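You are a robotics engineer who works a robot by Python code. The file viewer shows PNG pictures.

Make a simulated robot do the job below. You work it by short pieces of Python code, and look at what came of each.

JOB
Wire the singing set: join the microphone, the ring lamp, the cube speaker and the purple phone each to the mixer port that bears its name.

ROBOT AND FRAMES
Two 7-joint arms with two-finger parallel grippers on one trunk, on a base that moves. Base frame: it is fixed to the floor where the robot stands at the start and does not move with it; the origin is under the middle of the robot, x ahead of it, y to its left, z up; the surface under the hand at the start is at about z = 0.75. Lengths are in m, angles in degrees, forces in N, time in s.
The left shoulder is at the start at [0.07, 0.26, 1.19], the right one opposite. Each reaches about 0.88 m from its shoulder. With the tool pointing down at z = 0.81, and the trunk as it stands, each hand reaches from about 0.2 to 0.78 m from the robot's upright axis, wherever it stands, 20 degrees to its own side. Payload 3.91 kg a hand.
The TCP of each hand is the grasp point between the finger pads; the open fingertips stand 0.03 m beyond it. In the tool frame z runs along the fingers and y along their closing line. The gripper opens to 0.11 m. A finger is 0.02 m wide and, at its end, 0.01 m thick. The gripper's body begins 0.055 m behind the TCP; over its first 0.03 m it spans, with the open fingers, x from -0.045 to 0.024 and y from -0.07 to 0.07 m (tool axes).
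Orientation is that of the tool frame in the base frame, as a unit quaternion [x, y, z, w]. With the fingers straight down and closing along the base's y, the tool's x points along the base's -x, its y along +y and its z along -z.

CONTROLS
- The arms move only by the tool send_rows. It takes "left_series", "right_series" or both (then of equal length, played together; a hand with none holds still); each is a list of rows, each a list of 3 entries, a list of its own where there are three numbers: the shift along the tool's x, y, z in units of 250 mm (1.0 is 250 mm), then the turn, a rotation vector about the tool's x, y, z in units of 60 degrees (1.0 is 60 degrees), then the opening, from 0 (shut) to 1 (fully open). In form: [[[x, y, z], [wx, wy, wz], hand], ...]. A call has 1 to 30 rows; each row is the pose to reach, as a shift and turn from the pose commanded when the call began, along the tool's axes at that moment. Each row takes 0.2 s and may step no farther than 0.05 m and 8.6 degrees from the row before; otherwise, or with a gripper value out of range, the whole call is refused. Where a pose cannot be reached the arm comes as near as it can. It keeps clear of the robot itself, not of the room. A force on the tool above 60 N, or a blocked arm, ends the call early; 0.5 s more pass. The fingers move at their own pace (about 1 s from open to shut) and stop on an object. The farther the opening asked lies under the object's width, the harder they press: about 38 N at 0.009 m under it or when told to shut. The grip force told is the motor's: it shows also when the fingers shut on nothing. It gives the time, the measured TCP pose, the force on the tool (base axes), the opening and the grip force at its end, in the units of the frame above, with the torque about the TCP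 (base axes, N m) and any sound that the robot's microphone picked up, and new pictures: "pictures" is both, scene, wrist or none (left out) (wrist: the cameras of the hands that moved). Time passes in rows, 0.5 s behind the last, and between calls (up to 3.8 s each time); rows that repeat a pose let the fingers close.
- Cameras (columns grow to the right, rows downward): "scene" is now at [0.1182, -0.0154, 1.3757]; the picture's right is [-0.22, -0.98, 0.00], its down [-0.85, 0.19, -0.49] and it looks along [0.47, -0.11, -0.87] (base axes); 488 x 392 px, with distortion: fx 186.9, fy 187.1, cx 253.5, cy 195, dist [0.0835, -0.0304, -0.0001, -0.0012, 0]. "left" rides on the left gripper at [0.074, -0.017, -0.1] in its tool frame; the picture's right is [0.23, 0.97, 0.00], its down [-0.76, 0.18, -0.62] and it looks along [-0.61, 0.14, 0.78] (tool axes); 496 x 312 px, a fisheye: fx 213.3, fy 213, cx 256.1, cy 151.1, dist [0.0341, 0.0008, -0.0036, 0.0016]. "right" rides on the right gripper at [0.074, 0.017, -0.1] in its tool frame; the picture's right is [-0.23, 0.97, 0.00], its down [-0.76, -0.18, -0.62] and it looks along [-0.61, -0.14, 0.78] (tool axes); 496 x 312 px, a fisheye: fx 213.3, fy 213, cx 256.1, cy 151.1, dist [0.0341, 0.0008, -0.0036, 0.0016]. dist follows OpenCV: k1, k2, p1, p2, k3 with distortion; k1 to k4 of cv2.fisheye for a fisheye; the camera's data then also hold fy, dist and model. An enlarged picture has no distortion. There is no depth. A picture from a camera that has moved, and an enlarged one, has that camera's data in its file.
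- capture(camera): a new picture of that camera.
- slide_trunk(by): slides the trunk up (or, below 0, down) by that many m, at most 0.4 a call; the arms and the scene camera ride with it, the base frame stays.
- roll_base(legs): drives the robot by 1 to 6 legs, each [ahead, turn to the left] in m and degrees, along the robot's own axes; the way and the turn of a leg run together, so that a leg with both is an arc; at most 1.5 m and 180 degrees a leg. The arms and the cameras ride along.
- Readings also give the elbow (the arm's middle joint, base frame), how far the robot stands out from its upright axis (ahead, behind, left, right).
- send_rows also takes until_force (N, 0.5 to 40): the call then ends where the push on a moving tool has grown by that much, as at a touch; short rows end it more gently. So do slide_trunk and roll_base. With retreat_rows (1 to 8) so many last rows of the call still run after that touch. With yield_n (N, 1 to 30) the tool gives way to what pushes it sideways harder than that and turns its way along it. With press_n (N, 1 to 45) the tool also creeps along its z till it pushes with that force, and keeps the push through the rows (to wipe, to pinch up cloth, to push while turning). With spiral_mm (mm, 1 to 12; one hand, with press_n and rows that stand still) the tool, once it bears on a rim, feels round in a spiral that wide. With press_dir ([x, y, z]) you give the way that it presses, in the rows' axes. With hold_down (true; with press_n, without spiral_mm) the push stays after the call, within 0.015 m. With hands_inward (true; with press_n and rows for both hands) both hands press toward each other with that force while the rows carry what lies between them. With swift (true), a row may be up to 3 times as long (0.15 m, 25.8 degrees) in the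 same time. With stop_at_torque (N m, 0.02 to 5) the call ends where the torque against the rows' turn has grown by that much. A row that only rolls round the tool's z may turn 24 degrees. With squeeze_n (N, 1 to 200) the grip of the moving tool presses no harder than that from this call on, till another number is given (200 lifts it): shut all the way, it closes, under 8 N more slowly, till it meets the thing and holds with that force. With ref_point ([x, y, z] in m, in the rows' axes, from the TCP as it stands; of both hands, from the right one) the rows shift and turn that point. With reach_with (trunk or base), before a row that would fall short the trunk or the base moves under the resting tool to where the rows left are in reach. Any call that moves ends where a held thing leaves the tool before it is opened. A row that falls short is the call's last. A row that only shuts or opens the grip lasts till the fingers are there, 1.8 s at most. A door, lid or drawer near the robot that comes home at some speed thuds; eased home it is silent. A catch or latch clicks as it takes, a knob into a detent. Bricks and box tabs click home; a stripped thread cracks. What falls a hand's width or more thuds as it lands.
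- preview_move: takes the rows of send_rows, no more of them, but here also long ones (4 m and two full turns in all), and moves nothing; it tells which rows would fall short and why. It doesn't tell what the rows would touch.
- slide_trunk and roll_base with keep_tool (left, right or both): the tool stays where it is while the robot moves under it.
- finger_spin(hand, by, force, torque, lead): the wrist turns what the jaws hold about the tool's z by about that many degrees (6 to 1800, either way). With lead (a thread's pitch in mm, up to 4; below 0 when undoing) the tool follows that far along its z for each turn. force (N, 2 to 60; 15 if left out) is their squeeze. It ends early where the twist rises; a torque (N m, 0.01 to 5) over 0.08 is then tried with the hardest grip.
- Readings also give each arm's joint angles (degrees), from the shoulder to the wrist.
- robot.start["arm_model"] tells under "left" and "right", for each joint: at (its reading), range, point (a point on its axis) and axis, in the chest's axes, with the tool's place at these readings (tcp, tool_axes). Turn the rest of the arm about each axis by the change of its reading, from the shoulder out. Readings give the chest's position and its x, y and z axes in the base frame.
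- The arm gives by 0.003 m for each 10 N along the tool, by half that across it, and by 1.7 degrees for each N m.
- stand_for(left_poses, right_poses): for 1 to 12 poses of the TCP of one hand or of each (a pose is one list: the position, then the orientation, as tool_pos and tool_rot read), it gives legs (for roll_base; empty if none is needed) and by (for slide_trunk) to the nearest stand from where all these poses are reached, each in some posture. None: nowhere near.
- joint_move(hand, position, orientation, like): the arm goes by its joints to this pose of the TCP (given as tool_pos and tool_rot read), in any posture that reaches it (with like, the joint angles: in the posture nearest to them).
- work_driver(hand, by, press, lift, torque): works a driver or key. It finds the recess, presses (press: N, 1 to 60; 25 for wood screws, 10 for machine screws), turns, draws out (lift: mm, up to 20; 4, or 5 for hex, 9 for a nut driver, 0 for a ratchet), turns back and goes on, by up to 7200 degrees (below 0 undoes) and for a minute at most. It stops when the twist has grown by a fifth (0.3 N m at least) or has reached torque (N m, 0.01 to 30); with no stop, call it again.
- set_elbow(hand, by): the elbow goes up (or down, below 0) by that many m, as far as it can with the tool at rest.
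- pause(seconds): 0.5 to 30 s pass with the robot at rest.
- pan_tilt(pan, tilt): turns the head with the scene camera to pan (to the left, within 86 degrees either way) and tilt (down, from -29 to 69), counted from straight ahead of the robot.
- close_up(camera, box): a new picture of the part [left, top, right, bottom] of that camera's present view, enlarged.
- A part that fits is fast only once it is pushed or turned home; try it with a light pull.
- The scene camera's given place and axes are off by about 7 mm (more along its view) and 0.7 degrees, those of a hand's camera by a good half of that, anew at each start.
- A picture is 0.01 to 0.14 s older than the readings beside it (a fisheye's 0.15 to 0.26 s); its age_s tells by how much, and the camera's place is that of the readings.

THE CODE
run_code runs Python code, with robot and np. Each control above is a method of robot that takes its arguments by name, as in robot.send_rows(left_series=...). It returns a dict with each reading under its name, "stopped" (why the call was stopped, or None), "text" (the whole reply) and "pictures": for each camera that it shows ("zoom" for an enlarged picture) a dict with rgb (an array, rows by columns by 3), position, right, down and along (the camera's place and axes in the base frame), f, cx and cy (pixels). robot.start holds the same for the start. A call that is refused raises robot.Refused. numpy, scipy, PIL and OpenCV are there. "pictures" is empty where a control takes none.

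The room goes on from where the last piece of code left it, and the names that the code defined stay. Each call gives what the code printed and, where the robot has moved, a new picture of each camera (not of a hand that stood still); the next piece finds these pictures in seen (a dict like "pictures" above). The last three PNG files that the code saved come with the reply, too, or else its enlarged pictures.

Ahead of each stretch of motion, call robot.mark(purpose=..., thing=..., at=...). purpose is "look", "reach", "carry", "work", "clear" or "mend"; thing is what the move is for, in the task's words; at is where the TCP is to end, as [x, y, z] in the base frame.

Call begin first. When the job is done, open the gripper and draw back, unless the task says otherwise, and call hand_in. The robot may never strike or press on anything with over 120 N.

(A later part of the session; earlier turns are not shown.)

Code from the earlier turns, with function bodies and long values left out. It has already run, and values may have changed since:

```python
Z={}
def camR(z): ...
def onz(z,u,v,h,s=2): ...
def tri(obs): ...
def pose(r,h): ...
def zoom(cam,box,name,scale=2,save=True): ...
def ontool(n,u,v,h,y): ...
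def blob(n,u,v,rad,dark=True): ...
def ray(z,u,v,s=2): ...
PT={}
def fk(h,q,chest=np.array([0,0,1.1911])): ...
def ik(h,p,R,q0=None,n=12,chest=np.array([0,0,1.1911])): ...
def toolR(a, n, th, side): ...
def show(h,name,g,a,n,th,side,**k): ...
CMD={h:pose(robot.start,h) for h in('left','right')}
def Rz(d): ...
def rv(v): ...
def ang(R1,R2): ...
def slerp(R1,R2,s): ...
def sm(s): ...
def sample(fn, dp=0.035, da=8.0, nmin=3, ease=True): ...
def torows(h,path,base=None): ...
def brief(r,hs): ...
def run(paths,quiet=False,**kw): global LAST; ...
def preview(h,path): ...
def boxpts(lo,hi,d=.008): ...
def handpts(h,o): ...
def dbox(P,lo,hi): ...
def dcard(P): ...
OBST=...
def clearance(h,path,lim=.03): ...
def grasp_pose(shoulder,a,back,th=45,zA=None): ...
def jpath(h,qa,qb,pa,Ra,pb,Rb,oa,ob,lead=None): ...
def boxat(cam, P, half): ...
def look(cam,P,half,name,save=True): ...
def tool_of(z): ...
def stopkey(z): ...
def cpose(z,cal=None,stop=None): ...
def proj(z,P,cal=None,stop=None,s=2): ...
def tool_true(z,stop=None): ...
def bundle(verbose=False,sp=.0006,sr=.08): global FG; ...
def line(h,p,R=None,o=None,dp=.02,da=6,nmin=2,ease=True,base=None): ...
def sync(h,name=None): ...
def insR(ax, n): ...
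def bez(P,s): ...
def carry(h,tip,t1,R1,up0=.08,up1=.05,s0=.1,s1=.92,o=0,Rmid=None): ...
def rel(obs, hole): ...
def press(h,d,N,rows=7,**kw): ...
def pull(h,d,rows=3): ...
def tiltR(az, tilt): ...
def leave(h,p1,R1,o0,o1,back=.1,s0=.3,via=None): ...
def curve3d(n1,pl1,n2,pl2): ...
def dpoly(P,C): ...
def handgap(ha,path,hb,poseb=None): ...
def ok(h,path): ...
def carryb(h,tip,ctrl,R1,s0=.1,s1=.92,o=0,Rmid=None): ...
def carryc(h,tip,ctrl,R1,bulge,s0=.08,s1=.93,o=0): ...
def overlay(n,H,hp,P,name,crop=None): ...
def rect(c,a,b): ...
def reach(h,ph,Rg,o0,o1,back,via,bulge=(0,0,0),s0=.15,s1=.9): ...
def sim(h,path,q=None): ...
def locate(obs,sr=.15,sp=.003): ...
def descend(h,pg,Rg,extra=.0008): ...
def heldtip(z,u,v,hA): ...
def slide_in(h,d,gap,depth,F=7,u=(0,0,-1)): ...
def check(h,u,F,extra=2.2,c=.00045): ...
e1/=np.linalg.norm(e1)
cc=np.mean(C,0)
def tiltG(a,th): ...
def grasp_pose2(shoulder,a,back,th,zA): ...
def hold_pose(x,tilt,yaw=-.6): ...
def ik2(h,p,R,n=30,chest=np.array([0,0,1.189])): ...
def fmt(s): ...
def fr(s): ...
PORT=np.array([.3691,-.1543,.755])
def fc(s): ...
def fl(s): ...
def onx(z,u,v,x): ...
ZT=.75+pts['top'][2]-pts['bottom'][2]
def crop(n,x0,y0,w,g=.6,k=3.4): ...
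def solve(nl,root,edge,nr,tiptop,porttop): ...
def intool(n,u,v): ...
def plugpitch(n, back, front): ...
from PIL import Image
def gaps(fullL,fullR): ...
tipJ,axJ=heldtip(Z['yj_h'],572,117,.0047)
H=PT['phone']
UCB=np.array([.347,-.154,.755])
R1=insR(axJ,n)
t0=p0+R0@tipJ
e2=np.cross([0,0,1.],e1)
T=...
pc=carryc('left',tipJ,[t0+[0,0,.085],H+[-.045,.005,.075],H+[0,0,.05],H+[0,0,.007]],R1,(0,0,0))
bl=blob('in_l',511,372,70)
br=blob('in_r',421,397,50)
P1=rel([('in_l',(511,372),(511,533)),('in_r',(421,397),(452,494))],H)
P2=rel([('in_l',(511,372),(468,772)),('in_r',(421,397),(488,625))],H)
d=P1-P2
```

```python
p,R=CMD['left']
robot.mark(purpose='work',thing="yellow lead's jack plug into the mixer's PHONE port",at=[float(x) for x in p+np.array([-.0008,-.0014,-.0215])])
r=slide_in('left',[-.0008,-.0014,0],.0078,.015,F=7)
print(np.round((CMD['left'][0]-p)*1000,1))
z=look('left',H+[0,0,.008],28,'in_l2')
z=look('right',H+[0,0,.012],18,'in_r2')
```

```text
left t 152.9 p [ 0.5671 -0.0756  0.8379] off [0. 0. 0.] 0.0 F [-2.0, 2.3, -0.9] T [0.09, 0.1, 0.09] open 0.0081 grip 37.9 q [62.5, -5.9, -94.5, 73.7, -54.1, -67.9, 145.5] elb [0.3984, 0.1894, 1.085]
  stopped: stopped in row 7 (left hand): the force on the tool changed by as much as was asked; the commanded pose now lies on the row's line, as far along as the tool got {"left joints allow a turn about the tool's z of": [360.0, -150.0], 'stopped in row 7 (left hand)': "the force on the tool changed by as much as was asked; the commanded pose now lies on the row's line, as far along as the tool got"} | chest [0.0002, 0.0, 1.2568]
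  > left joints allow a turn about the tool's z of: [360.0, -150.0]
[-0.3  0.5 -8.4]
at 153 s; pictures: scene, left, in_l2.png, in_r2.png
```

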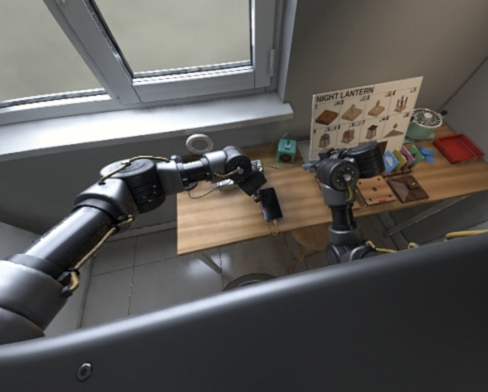

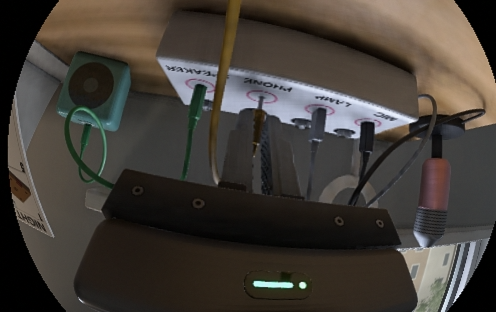

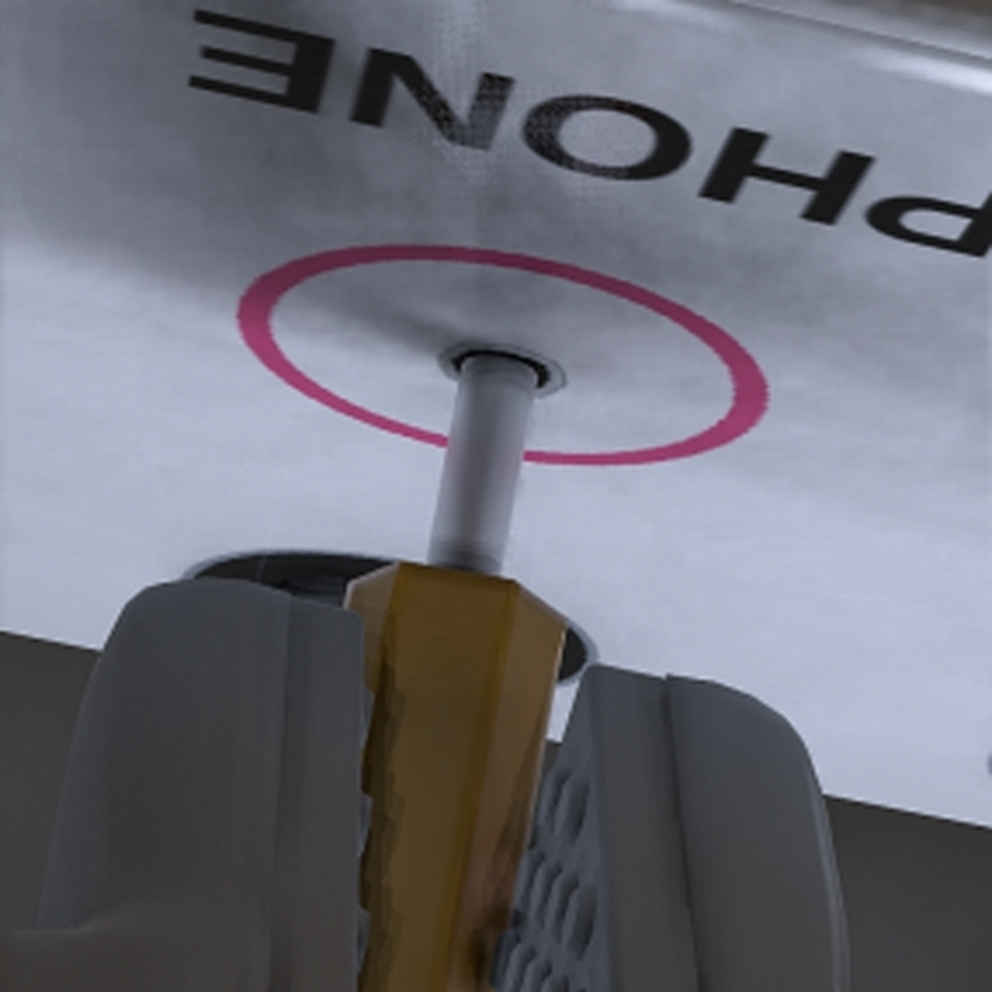

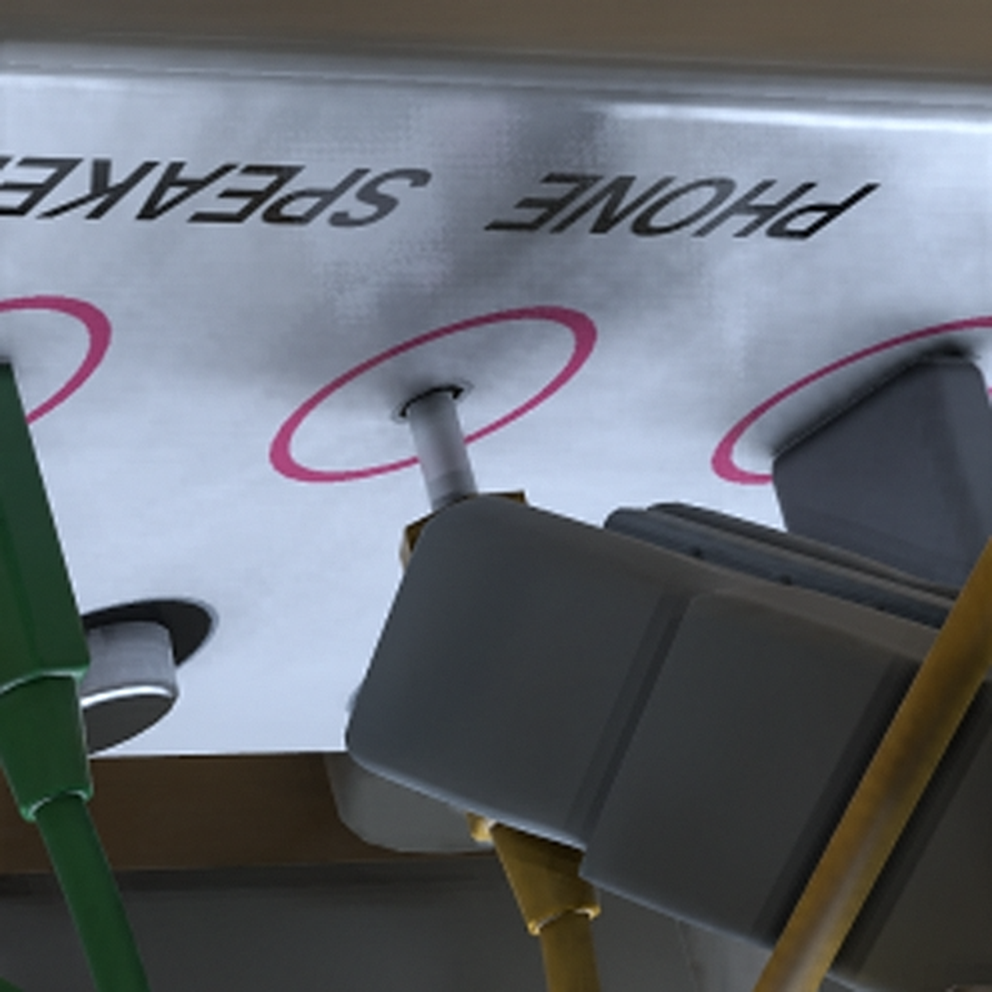

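```python
p,R=CMD['left'];p1=p+np.array([-.0003,.0004,0])
r=run({'left':[(p1,R,0)]*7},press_n=18,press_dir=[float(x) for x in R.T@np.array([0,0,-1.])])
print(r.get('heard'),np.round((CMD['left'][0]-p)*1000,1))
z=look('left',H+[0,0,.008],28,'in_l3')
z=look('right',H+[0,0,.012],18,'in_r3')
```

```text
left t 154.9 p [ 0.5667 -0.0762  0.8257] off [0. 0. 0.] 0.0 F [-1.4, 2.8, 11.4] T [0.05, -0.26, 0.03] open 0.0081 grip 38.8 q [62.3, -6.0, -97.4, 72.7, -49.8, -67.5, 144.4] elb [0.3985, 0.1888, 1.079]
  stopped: None {'left_mean force': [-0.5, 1.78, 9.52], 'right_mean force': [-0.17, -0.1, -0.03], "left joints allow a turn about the tool's z of": [360.0, -150.0], 'heard': 'snap'} | chest [-0.0011, 0.0011, 1.2568]
  > left_mean force: [-0.5, 1.78, 9.52]
  > right_mean force: [-0.17, -0.1, -0.03]
  > left joints allow a turn about the tool's z of: [360.0, -150.0]
  > heard: snap
snap [ -0.4  -0.6 -12.2]
at 155 s; pictures: scene, left, in_l3.png, in_r3.png
```

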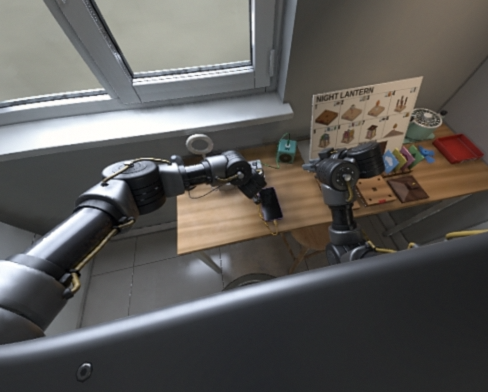

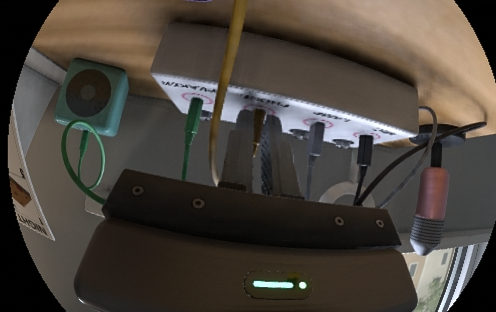

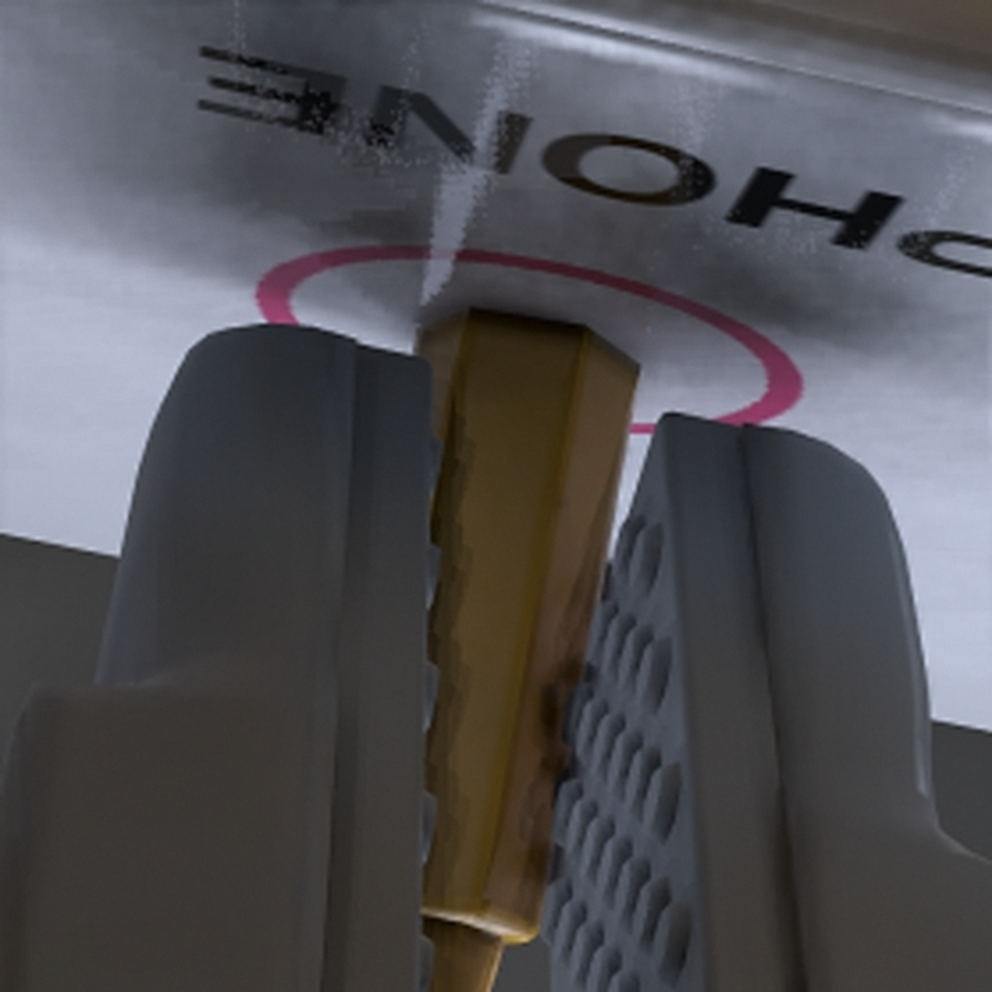

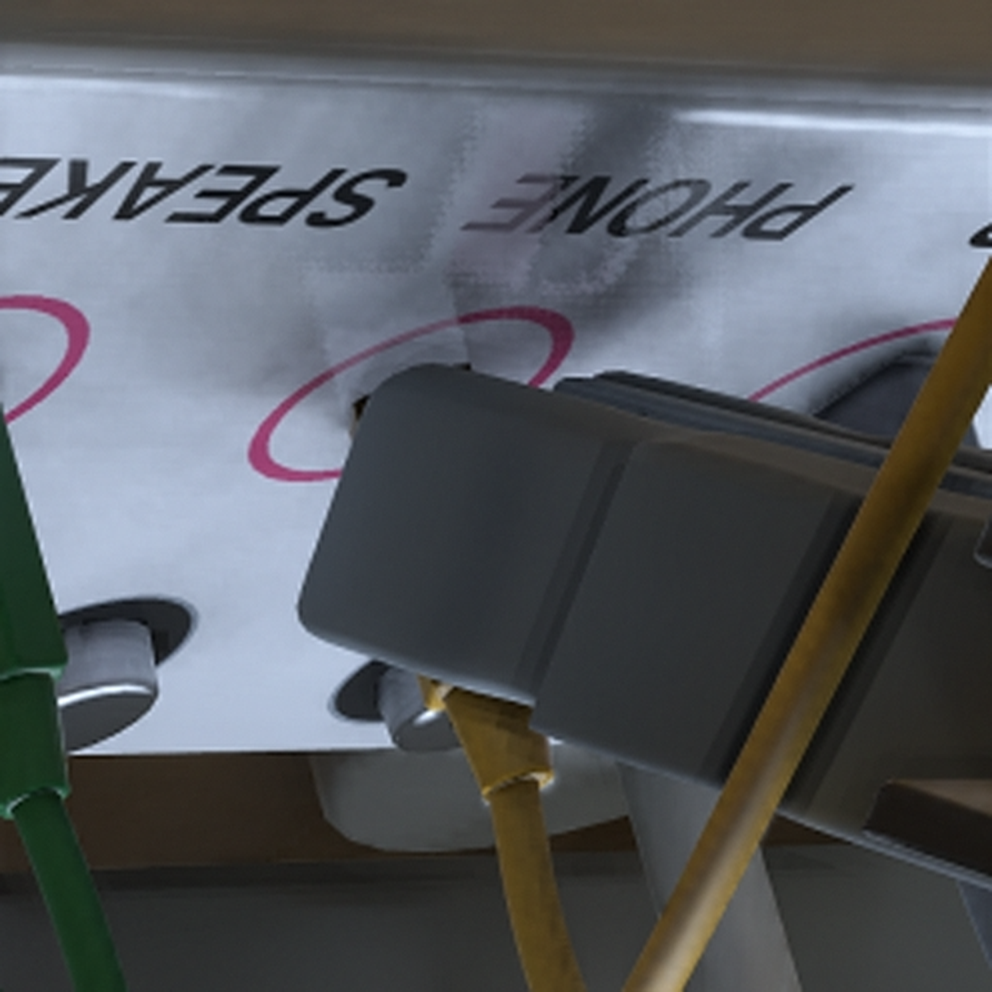

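```python
p,R=CMD['left']
robot.mark(purpose='work',thing="jack plug in the PHONE port: light pull check",at=[float(x) for x in p+np.array([0,0,.001])])
ds=[.001,.002,.0027,.0033,.0038,.0043,.0048,.0053,.0058]
r=run({'left':[(p+np.array([0,.0004*min(1,d/.002),d]),R,0) for d in ds]},until_force=2)
z=look('left',H+[0,0,.008],28,'in_l4')
z=look('right',H+[0,0,.012],18,'in_r4')
```

```text
left t 156.8 p [ 0.5672 -0.0762  0.826 ] off [ 0.5 -0.4 -5.5] 0.54 F [-0.2, 0.3, 0.7] T [-0.01, -0.06, -0.02] open 0.0081 grip 37.9 q [62.1, -5.9, -96.6, 72.8, -50.7, -67.3, 144.3] elb [0.3985, 0.1888, 1.079]
  stopped: None {"left joints allow a turn about the tool's z of": [360.0, -150.0]} | chest [-0.0001, -0.0015, 1.2554]
  > left joints allow a turn about the tool's z of: [360.0, -150.0]
at 157 s; pictures: scene, in_l4.png, in_r4.png
```

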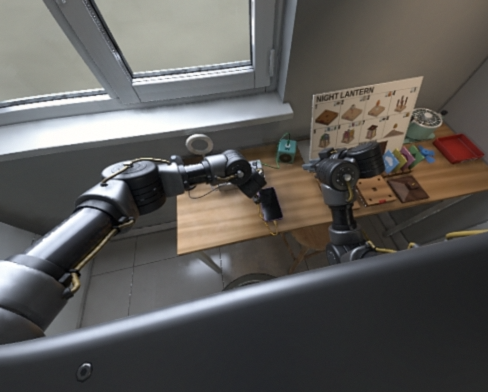

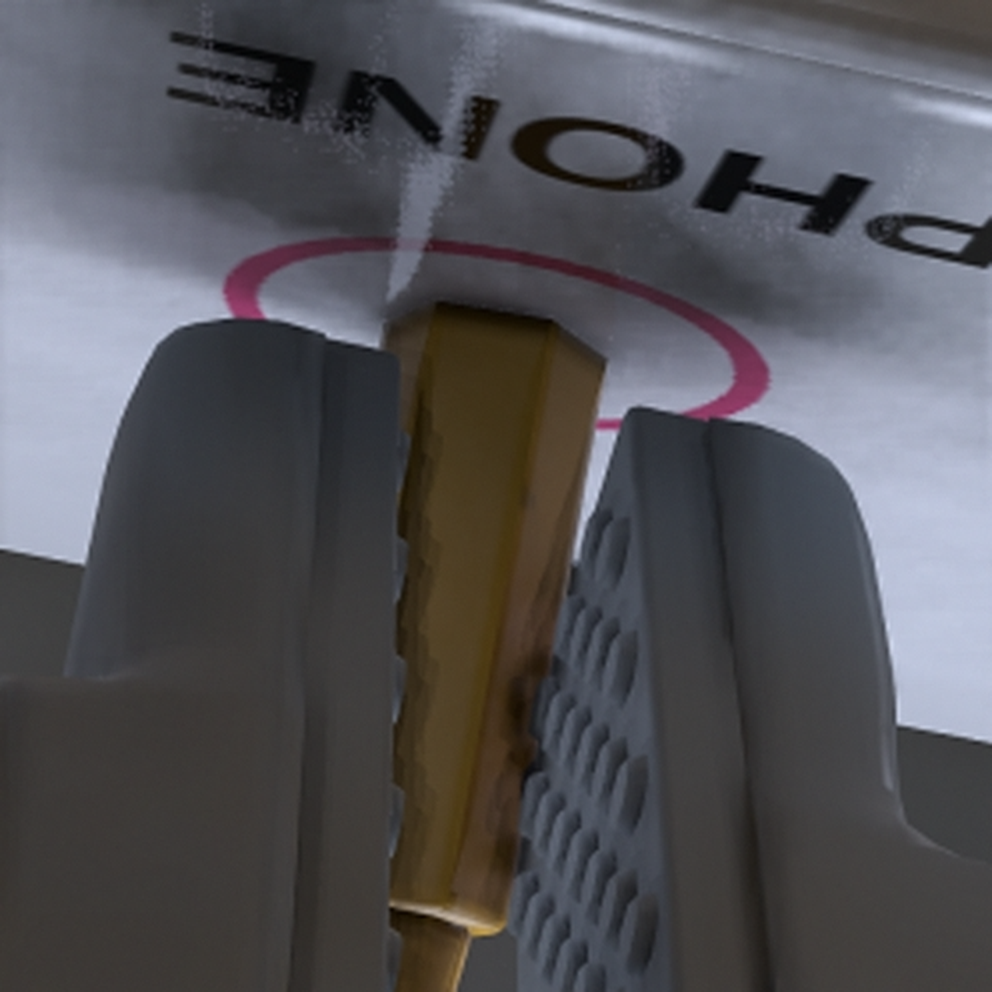

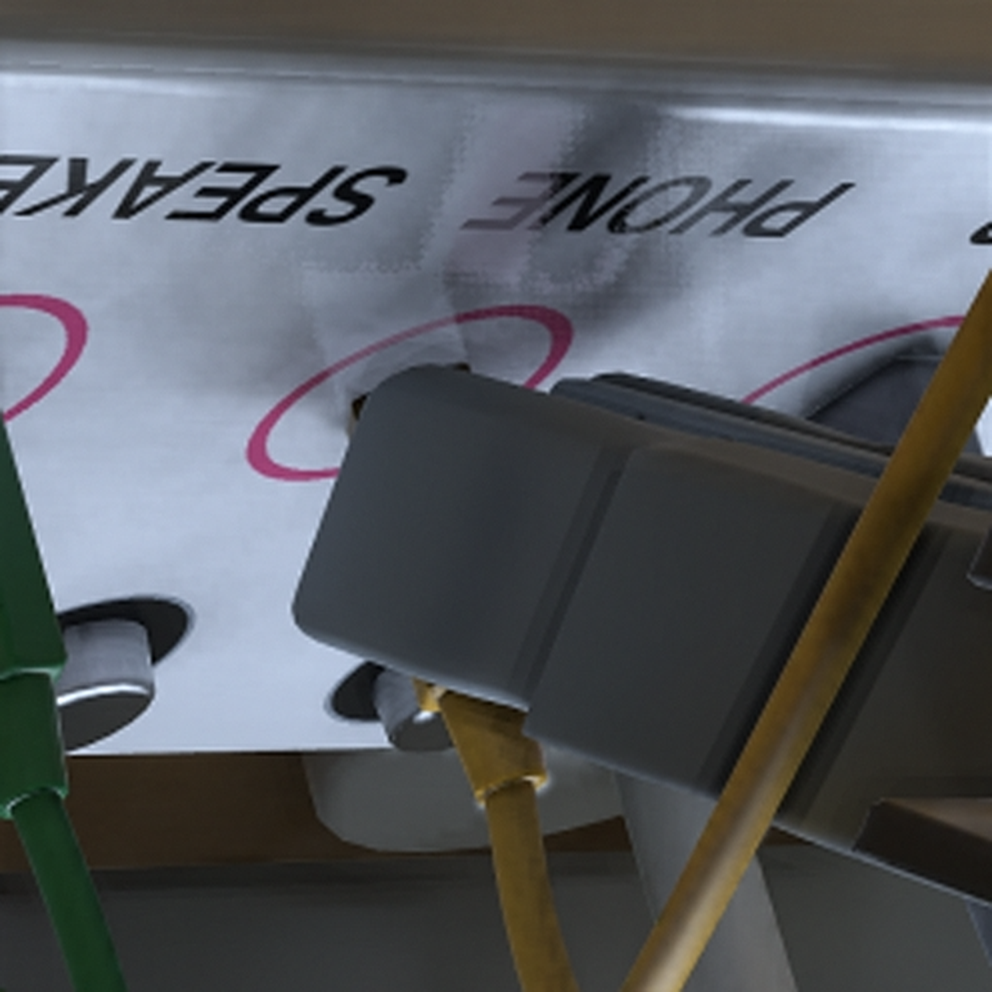

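```python
p,R=CMD['left']
ds=[.0005,.001,.0014,.0018,.0022,.0022,.0022]
r=run({'left':[(p+np.array([0,0,d]),R,0) for d in ds]},until_force=2.5)
z=look('left',H+[0,0,.008],28,'in_l5')
z=look('right',H+[-.04,0,.04],45,'in_r5')
```

```text
left t 157.9 p [ 0.5672 -0.0762  0.826 ] off [0. 0. 0.] 0.0 F [0.0, 0.0, -0.7] T [0.03, 0.04, 0.01] open 0.0081 grip 38.0 q [62.1, -5.9, -96.4, 72.7, -50.8, -67.2, 144.2] elb [0.3981, 0.1923, 1.0789]
  stopped: stopped in row 3 (left hand): the force on the tool changed by as much as was asked; the commanded pose now lies on the row's line, as far along as the tool got {"left joints allow a turn about the tool's z of": [360.0, -150.0], 'stopped in row 3 (left hand)': "the force on the tool changed by as much as was asked; the commanded pose now lies on the row's line, as far along as the tool got"} | chest [-0.0002, -0.0015, 1.2555]
  > left joints allow a turn about the tool's z of: [360.0, -150.0]
at 158 s; pictures: scene, in_l5.png, in_r5.png
```

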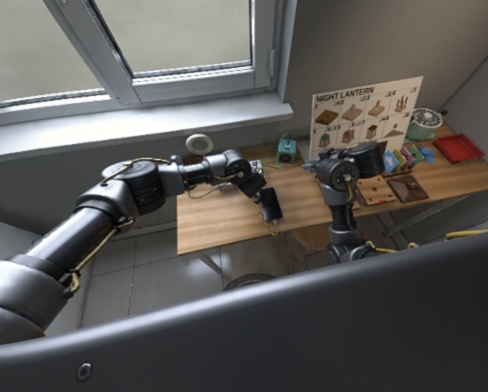

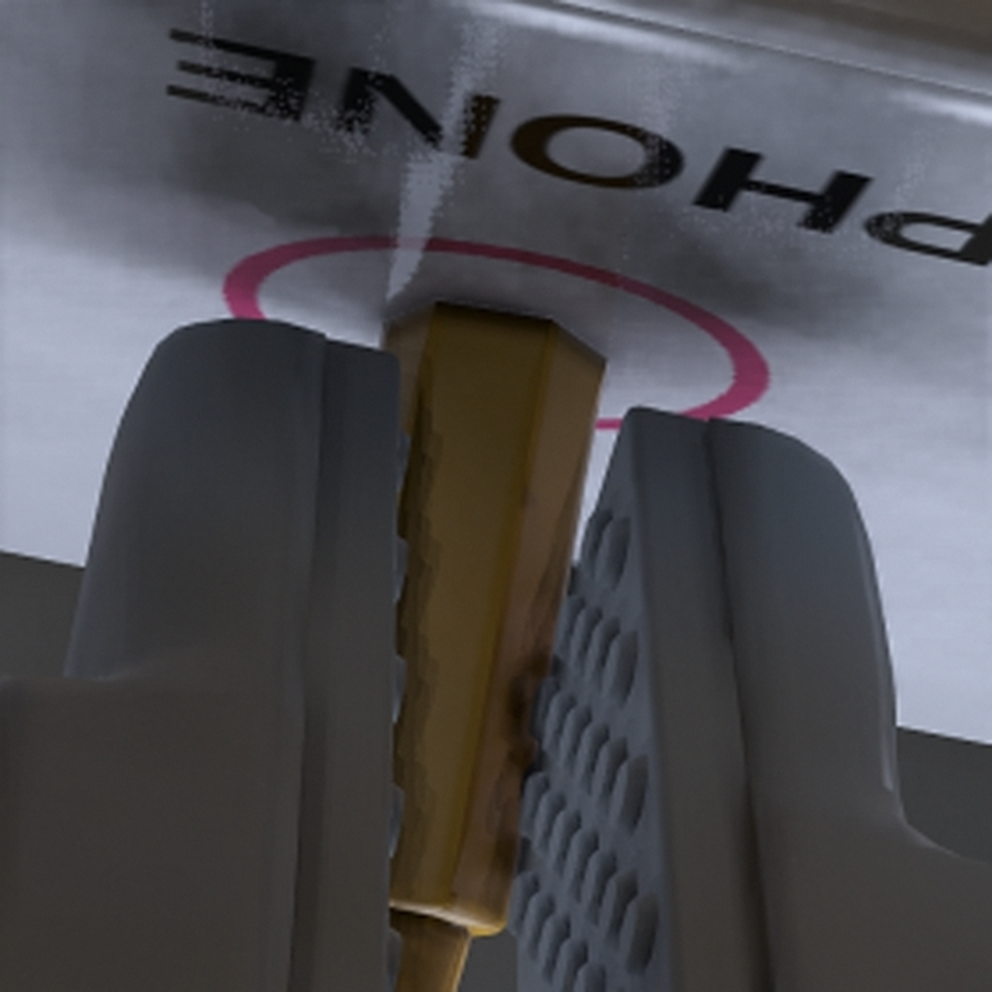

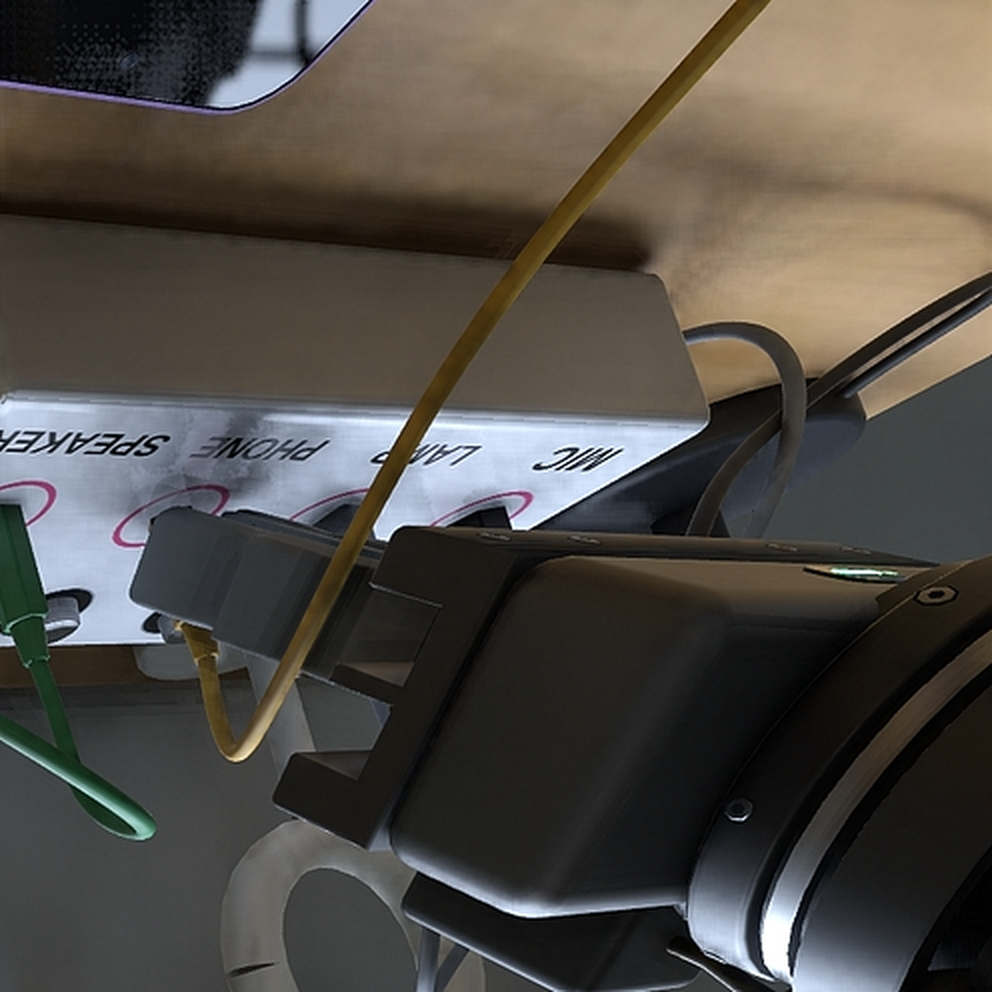

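```python
p,R=CMD['left']
PE=np.array([.42,.13,1.0]);RE=tiltR(-25,42)
path=[(p,R,.015),(p,R,.02),(p,R,.02)]+leave('left',PE,RE,.02,.06,back=.17,s0=.4,via=[np.array([.44,-.03,.98])])
t=ok('left',path);print(len(path),t);clearance('left',path[4:],.02);handgap('left',path,'right')
print([np.round((x[0]-p)*1000).tolist() for x in path[3:9]])
assert 'every' in t
robot.mark(purpose='clear',thing="jack plug in the mixer's PHONE port",at=[float(x) for x in PE])
r=run({'left':path})
z=look('right',np.array([.59,-.05,.81]),42,'fin_r')
z=zoom('scene',[185,125,325,237],'fin_s')
z=look('left',np.array([.59,-.05,.81]),55,'fin_l')
```

```text
19 left hand would fall short: row 18, 19 (row 18: the arm would meet the robot's body; short by 0.018 m and 1.0 degrees; the last pose is in reach with the trunk moved by 0.05 m; with reach_with the robot looks for a place from which the rows are in reach)
clearance {}
hand gap 0.096 5
[[-7.0, 0.0, 7.0], [-21.0, 1.0, 21.0], [-38.0, 3.0, 38.0], [-54.0, 6.0, 56.0], [-70.0, 11.0, 74.0], [-85.0, 19.0, 92.0]]
Traceback (most recent call last):
  File "code133", line 6, in <module>
    assert 'every' in t
           ^^^^^^^^^^^^
AssertionError
at 158 s; pictures: scene
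```

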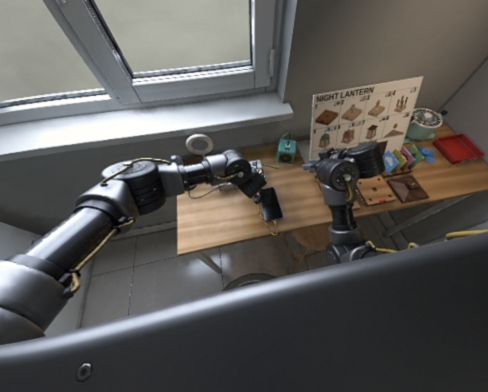

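```python
good=None
for PE,RE in [(np.array([.46,.12,.99]),tiltR(-30,42)),(np.array([.46,.15,1.0]),tiltR(-45,35)),(np.array([.46,.08,.98]),tiltR(-20,45))]:
    path=[(p,R,.015),(p,R,.02),(p,R,.02)]+leave('left',PE,RE,.02,.06,back=.17,s0=.4,via=[np.array([.45,-.03,.98])])
    t=ok('left',path);print(len(path),t[:100])
    if 'every' in t: good=path;break
assert good
clearance('left',path[4:],.02);handgap('left',path,'right')
robot.mark(purpose='clear',thing="jack plug in the mixer's PHONE port",at=[float(x) for x in PE])
r=run({'left':path})
z=look('right',np.array([.59,-.05,.81]),42,'fin_r')
z=zoom('scene',[185,125,325,237],'fin_s')
z=look('left',np.array([.59,-.05,.81]),55,'fin_l')
```

```text
18 left hand would fall short: row 18 (row 18: the arm would meet the robot's body; short by 0.007 m an
20 left hand would fall short: row 15, 16, 17, 18, 19, 20 (row 15: the arm would meet the robot's body;
17 every row is in reach
clearance {}
hand gap 0.096 5
left t 162.9 p [0.4608 0.0796 0.9798] off [ 0.8 -0.4 -0.2] 0.28 F [0.4, 0.6, -0.3] T [0.02, 0.02, 0.01] open 0.0595 grip 0.1 q [6.3, -6.9, -18.8, 134.8, -20.1, -98.4, 16.7] elb [0.1399, 0.2039, 0.8876]
  stopped: None {"left joints allow a turn about the tool's z of": [190.0, -60.0]} | chest [-0.0, -0.0015, 1.2557]
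  > left joints allow a turn about the tool's z of: [190.0, -60.0]
at 163 s; pictures: scene, left, fin_r.png, fin_s.png, fin_l.png
```

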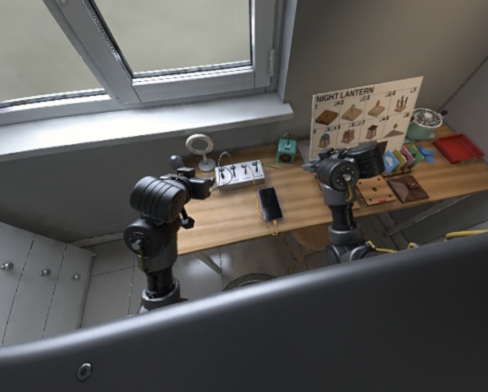

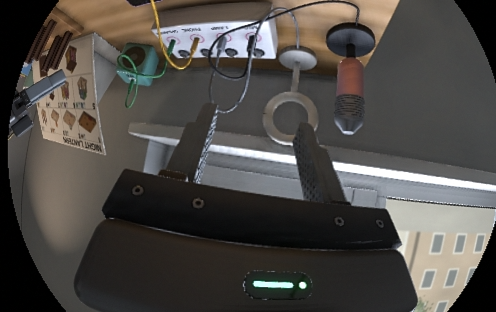

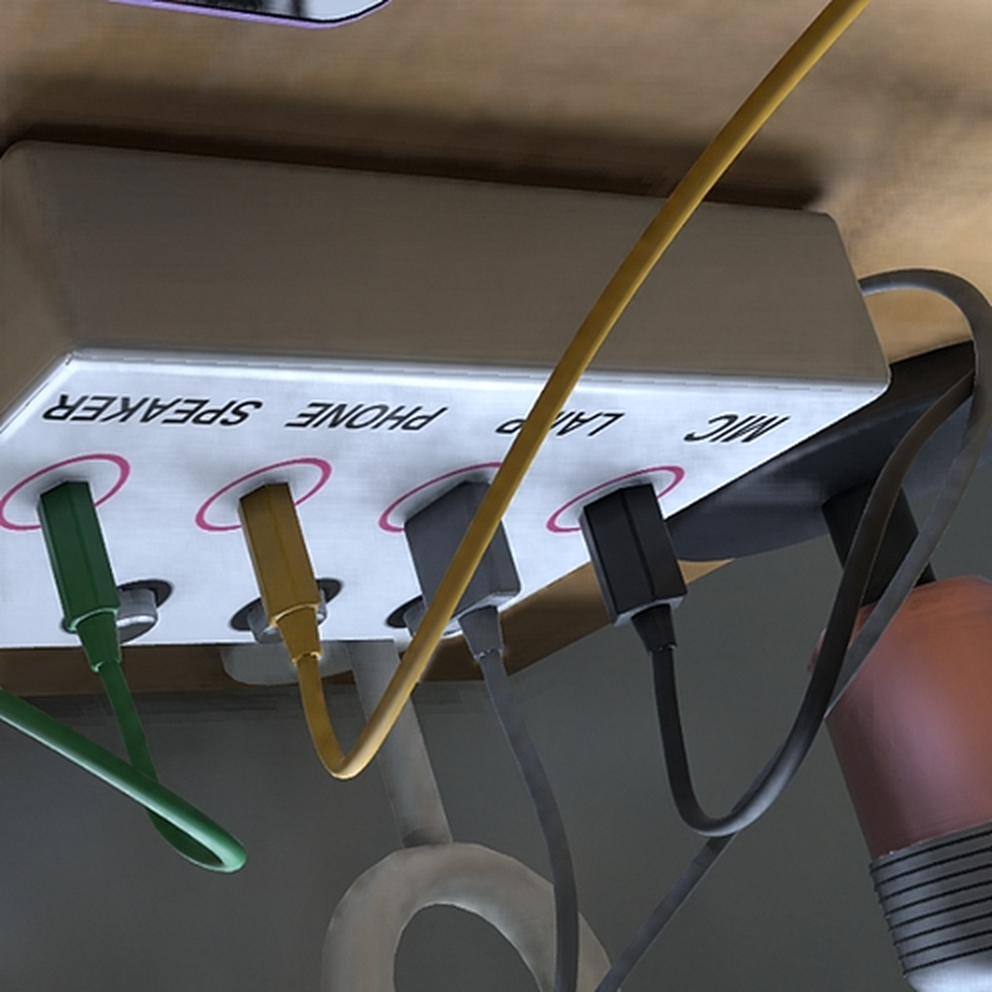

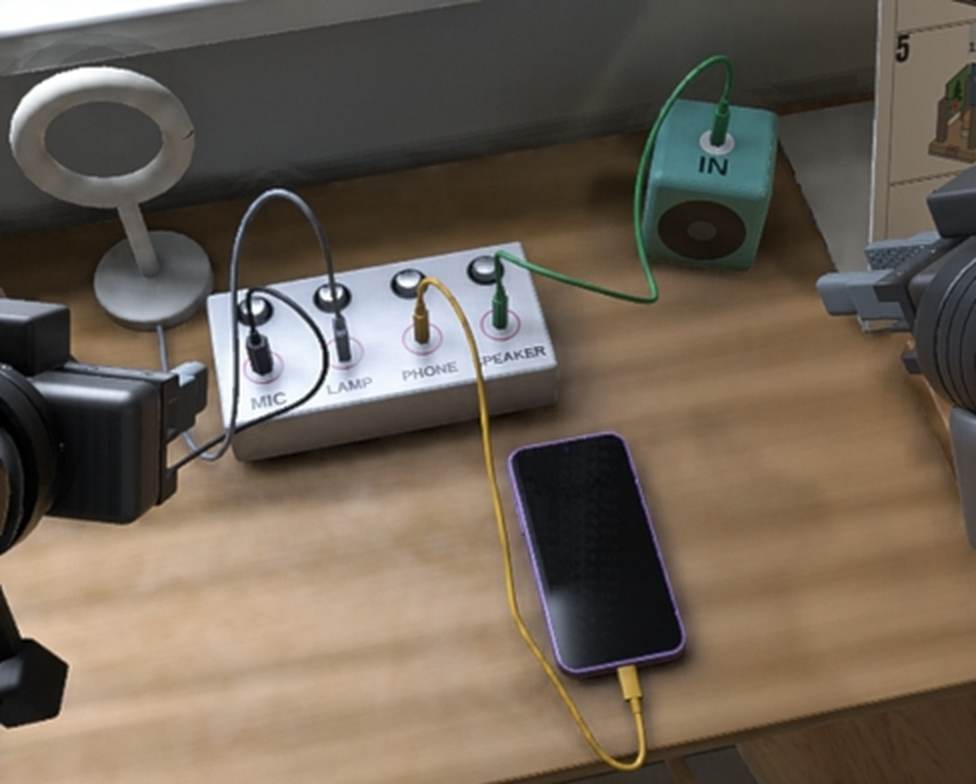

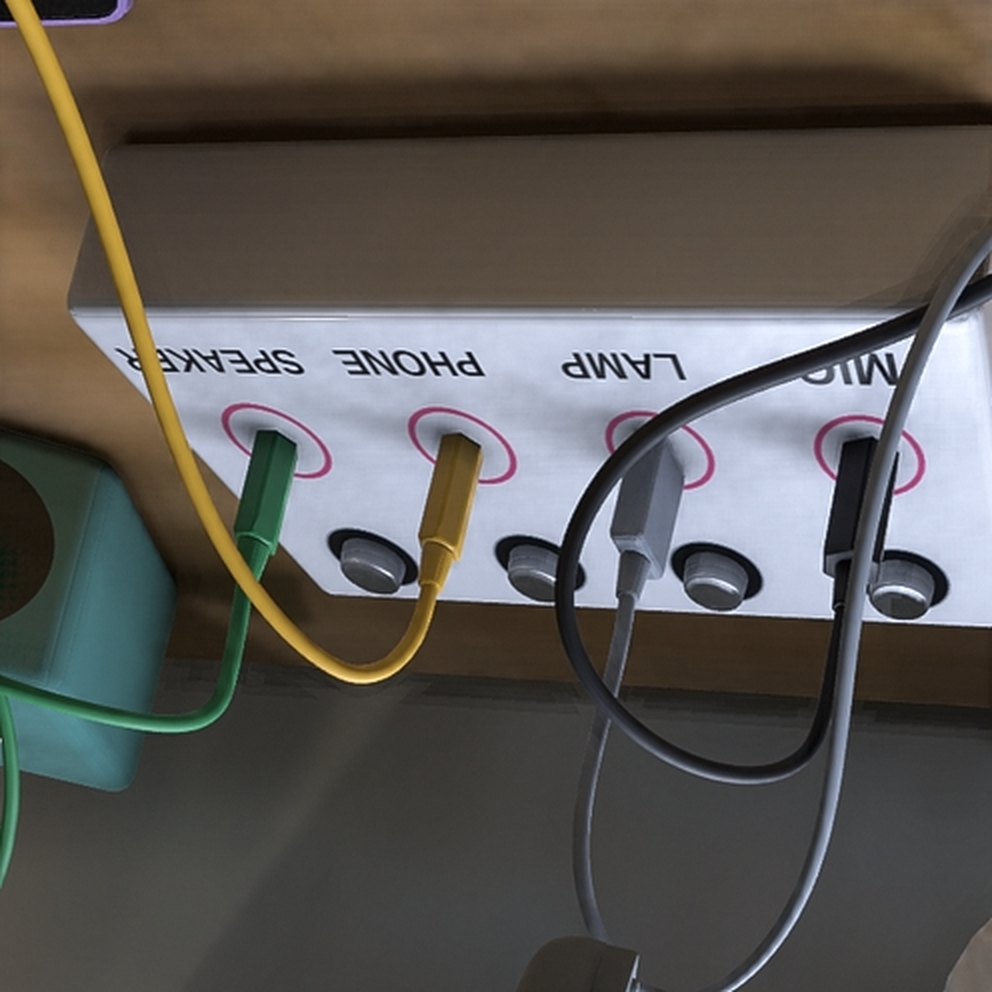

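```python
z=look('right',PT['in']+[0,0,.012],22,'fin_in')
z=look('scene',np.array([.372,-.154,.755]),14,'fin_uc')
zs=Z['fin_s']
print('phone cam dot',np.round(onz(zs,567,449,ZT),4),'was',PT['ph_cam'])
print('phone port',np.round(onz(zs,627,668,.758),4),'was',PORT)
print('speaker in',np.round(onz(zs,716,143,PT['in'][2]),4),'was',PT['in'])
print('phone ring',np.round(onz(zs,422,337,.793),4),'was',PT['phone'])
a=robot.start['pictures']['scene']['rgb'];b=robot.capture(camera='scene')['pictures']['scene']['rgb']
im=Image.fromarray(np.vstack([a,b]));im.resize((im.width*2,im.height*2),Image.LANCZOS).save('cmp.png')
```

```text
phone cam dot [ 0.5147 -0.15    0.7598] was [ 0.5099 -0.1552  0.7597]
phone port [ 0.3723 -0.1482  0.758 ] was [ 0.3691 -0.1543  0.755 ]
speaker in [ 0.671  -0.2815  0.8281] was [ 0.6725 -0.282   0.8281]
phone ring [ 0.5909 -0.0777  0.793 ] was [ 0.5908 -0.0771  0.793 ]
at 163 s; pictures: fin_in.png, fin_uc.png, cmp.png
```

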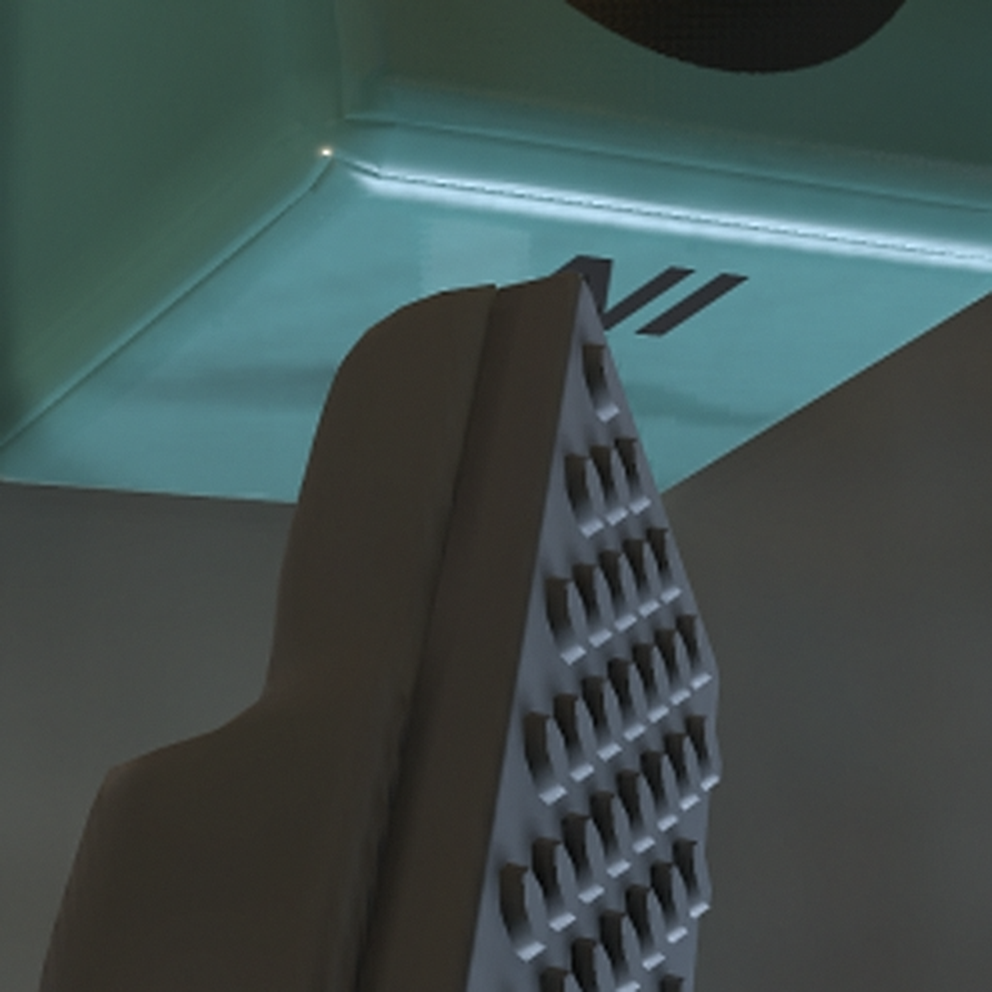

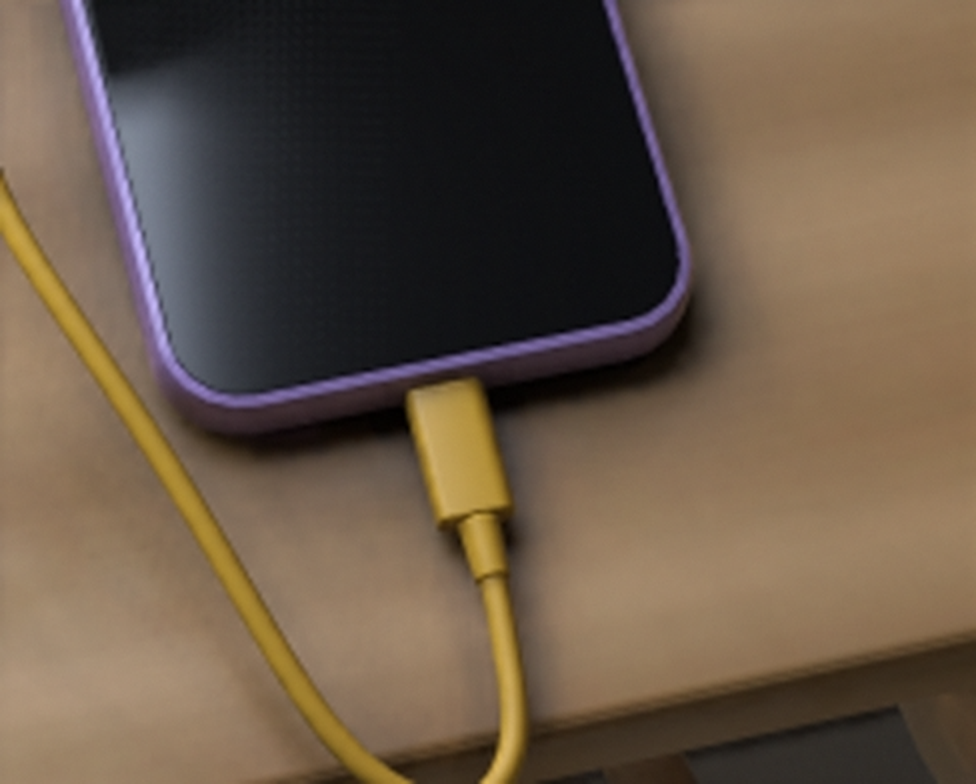

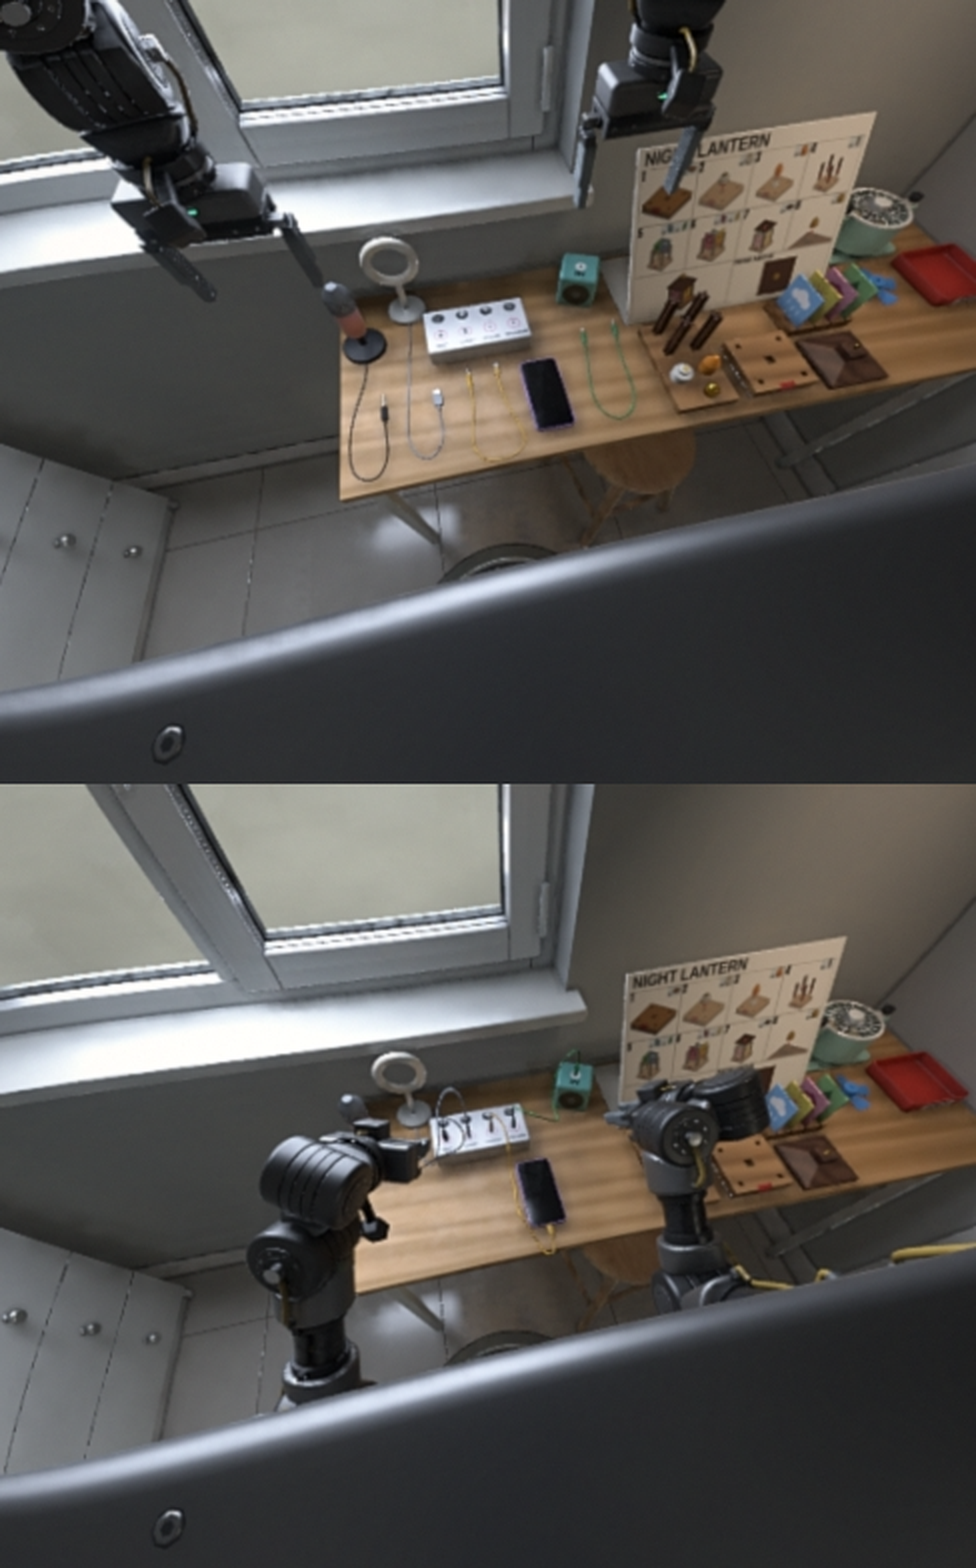

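```python
z=look('left',PT['in']+[0,0,.012],18,'fin_in_l')
z=look('scene',PT['in']+[0,0,.012],14,'fin_in_s')
z=zoom('right',[10,0,190,180],'fin_posts')
```

```text
at 163 s; pictures: fin_in_l.png, fin_in_s.png, fin_posts.png
```

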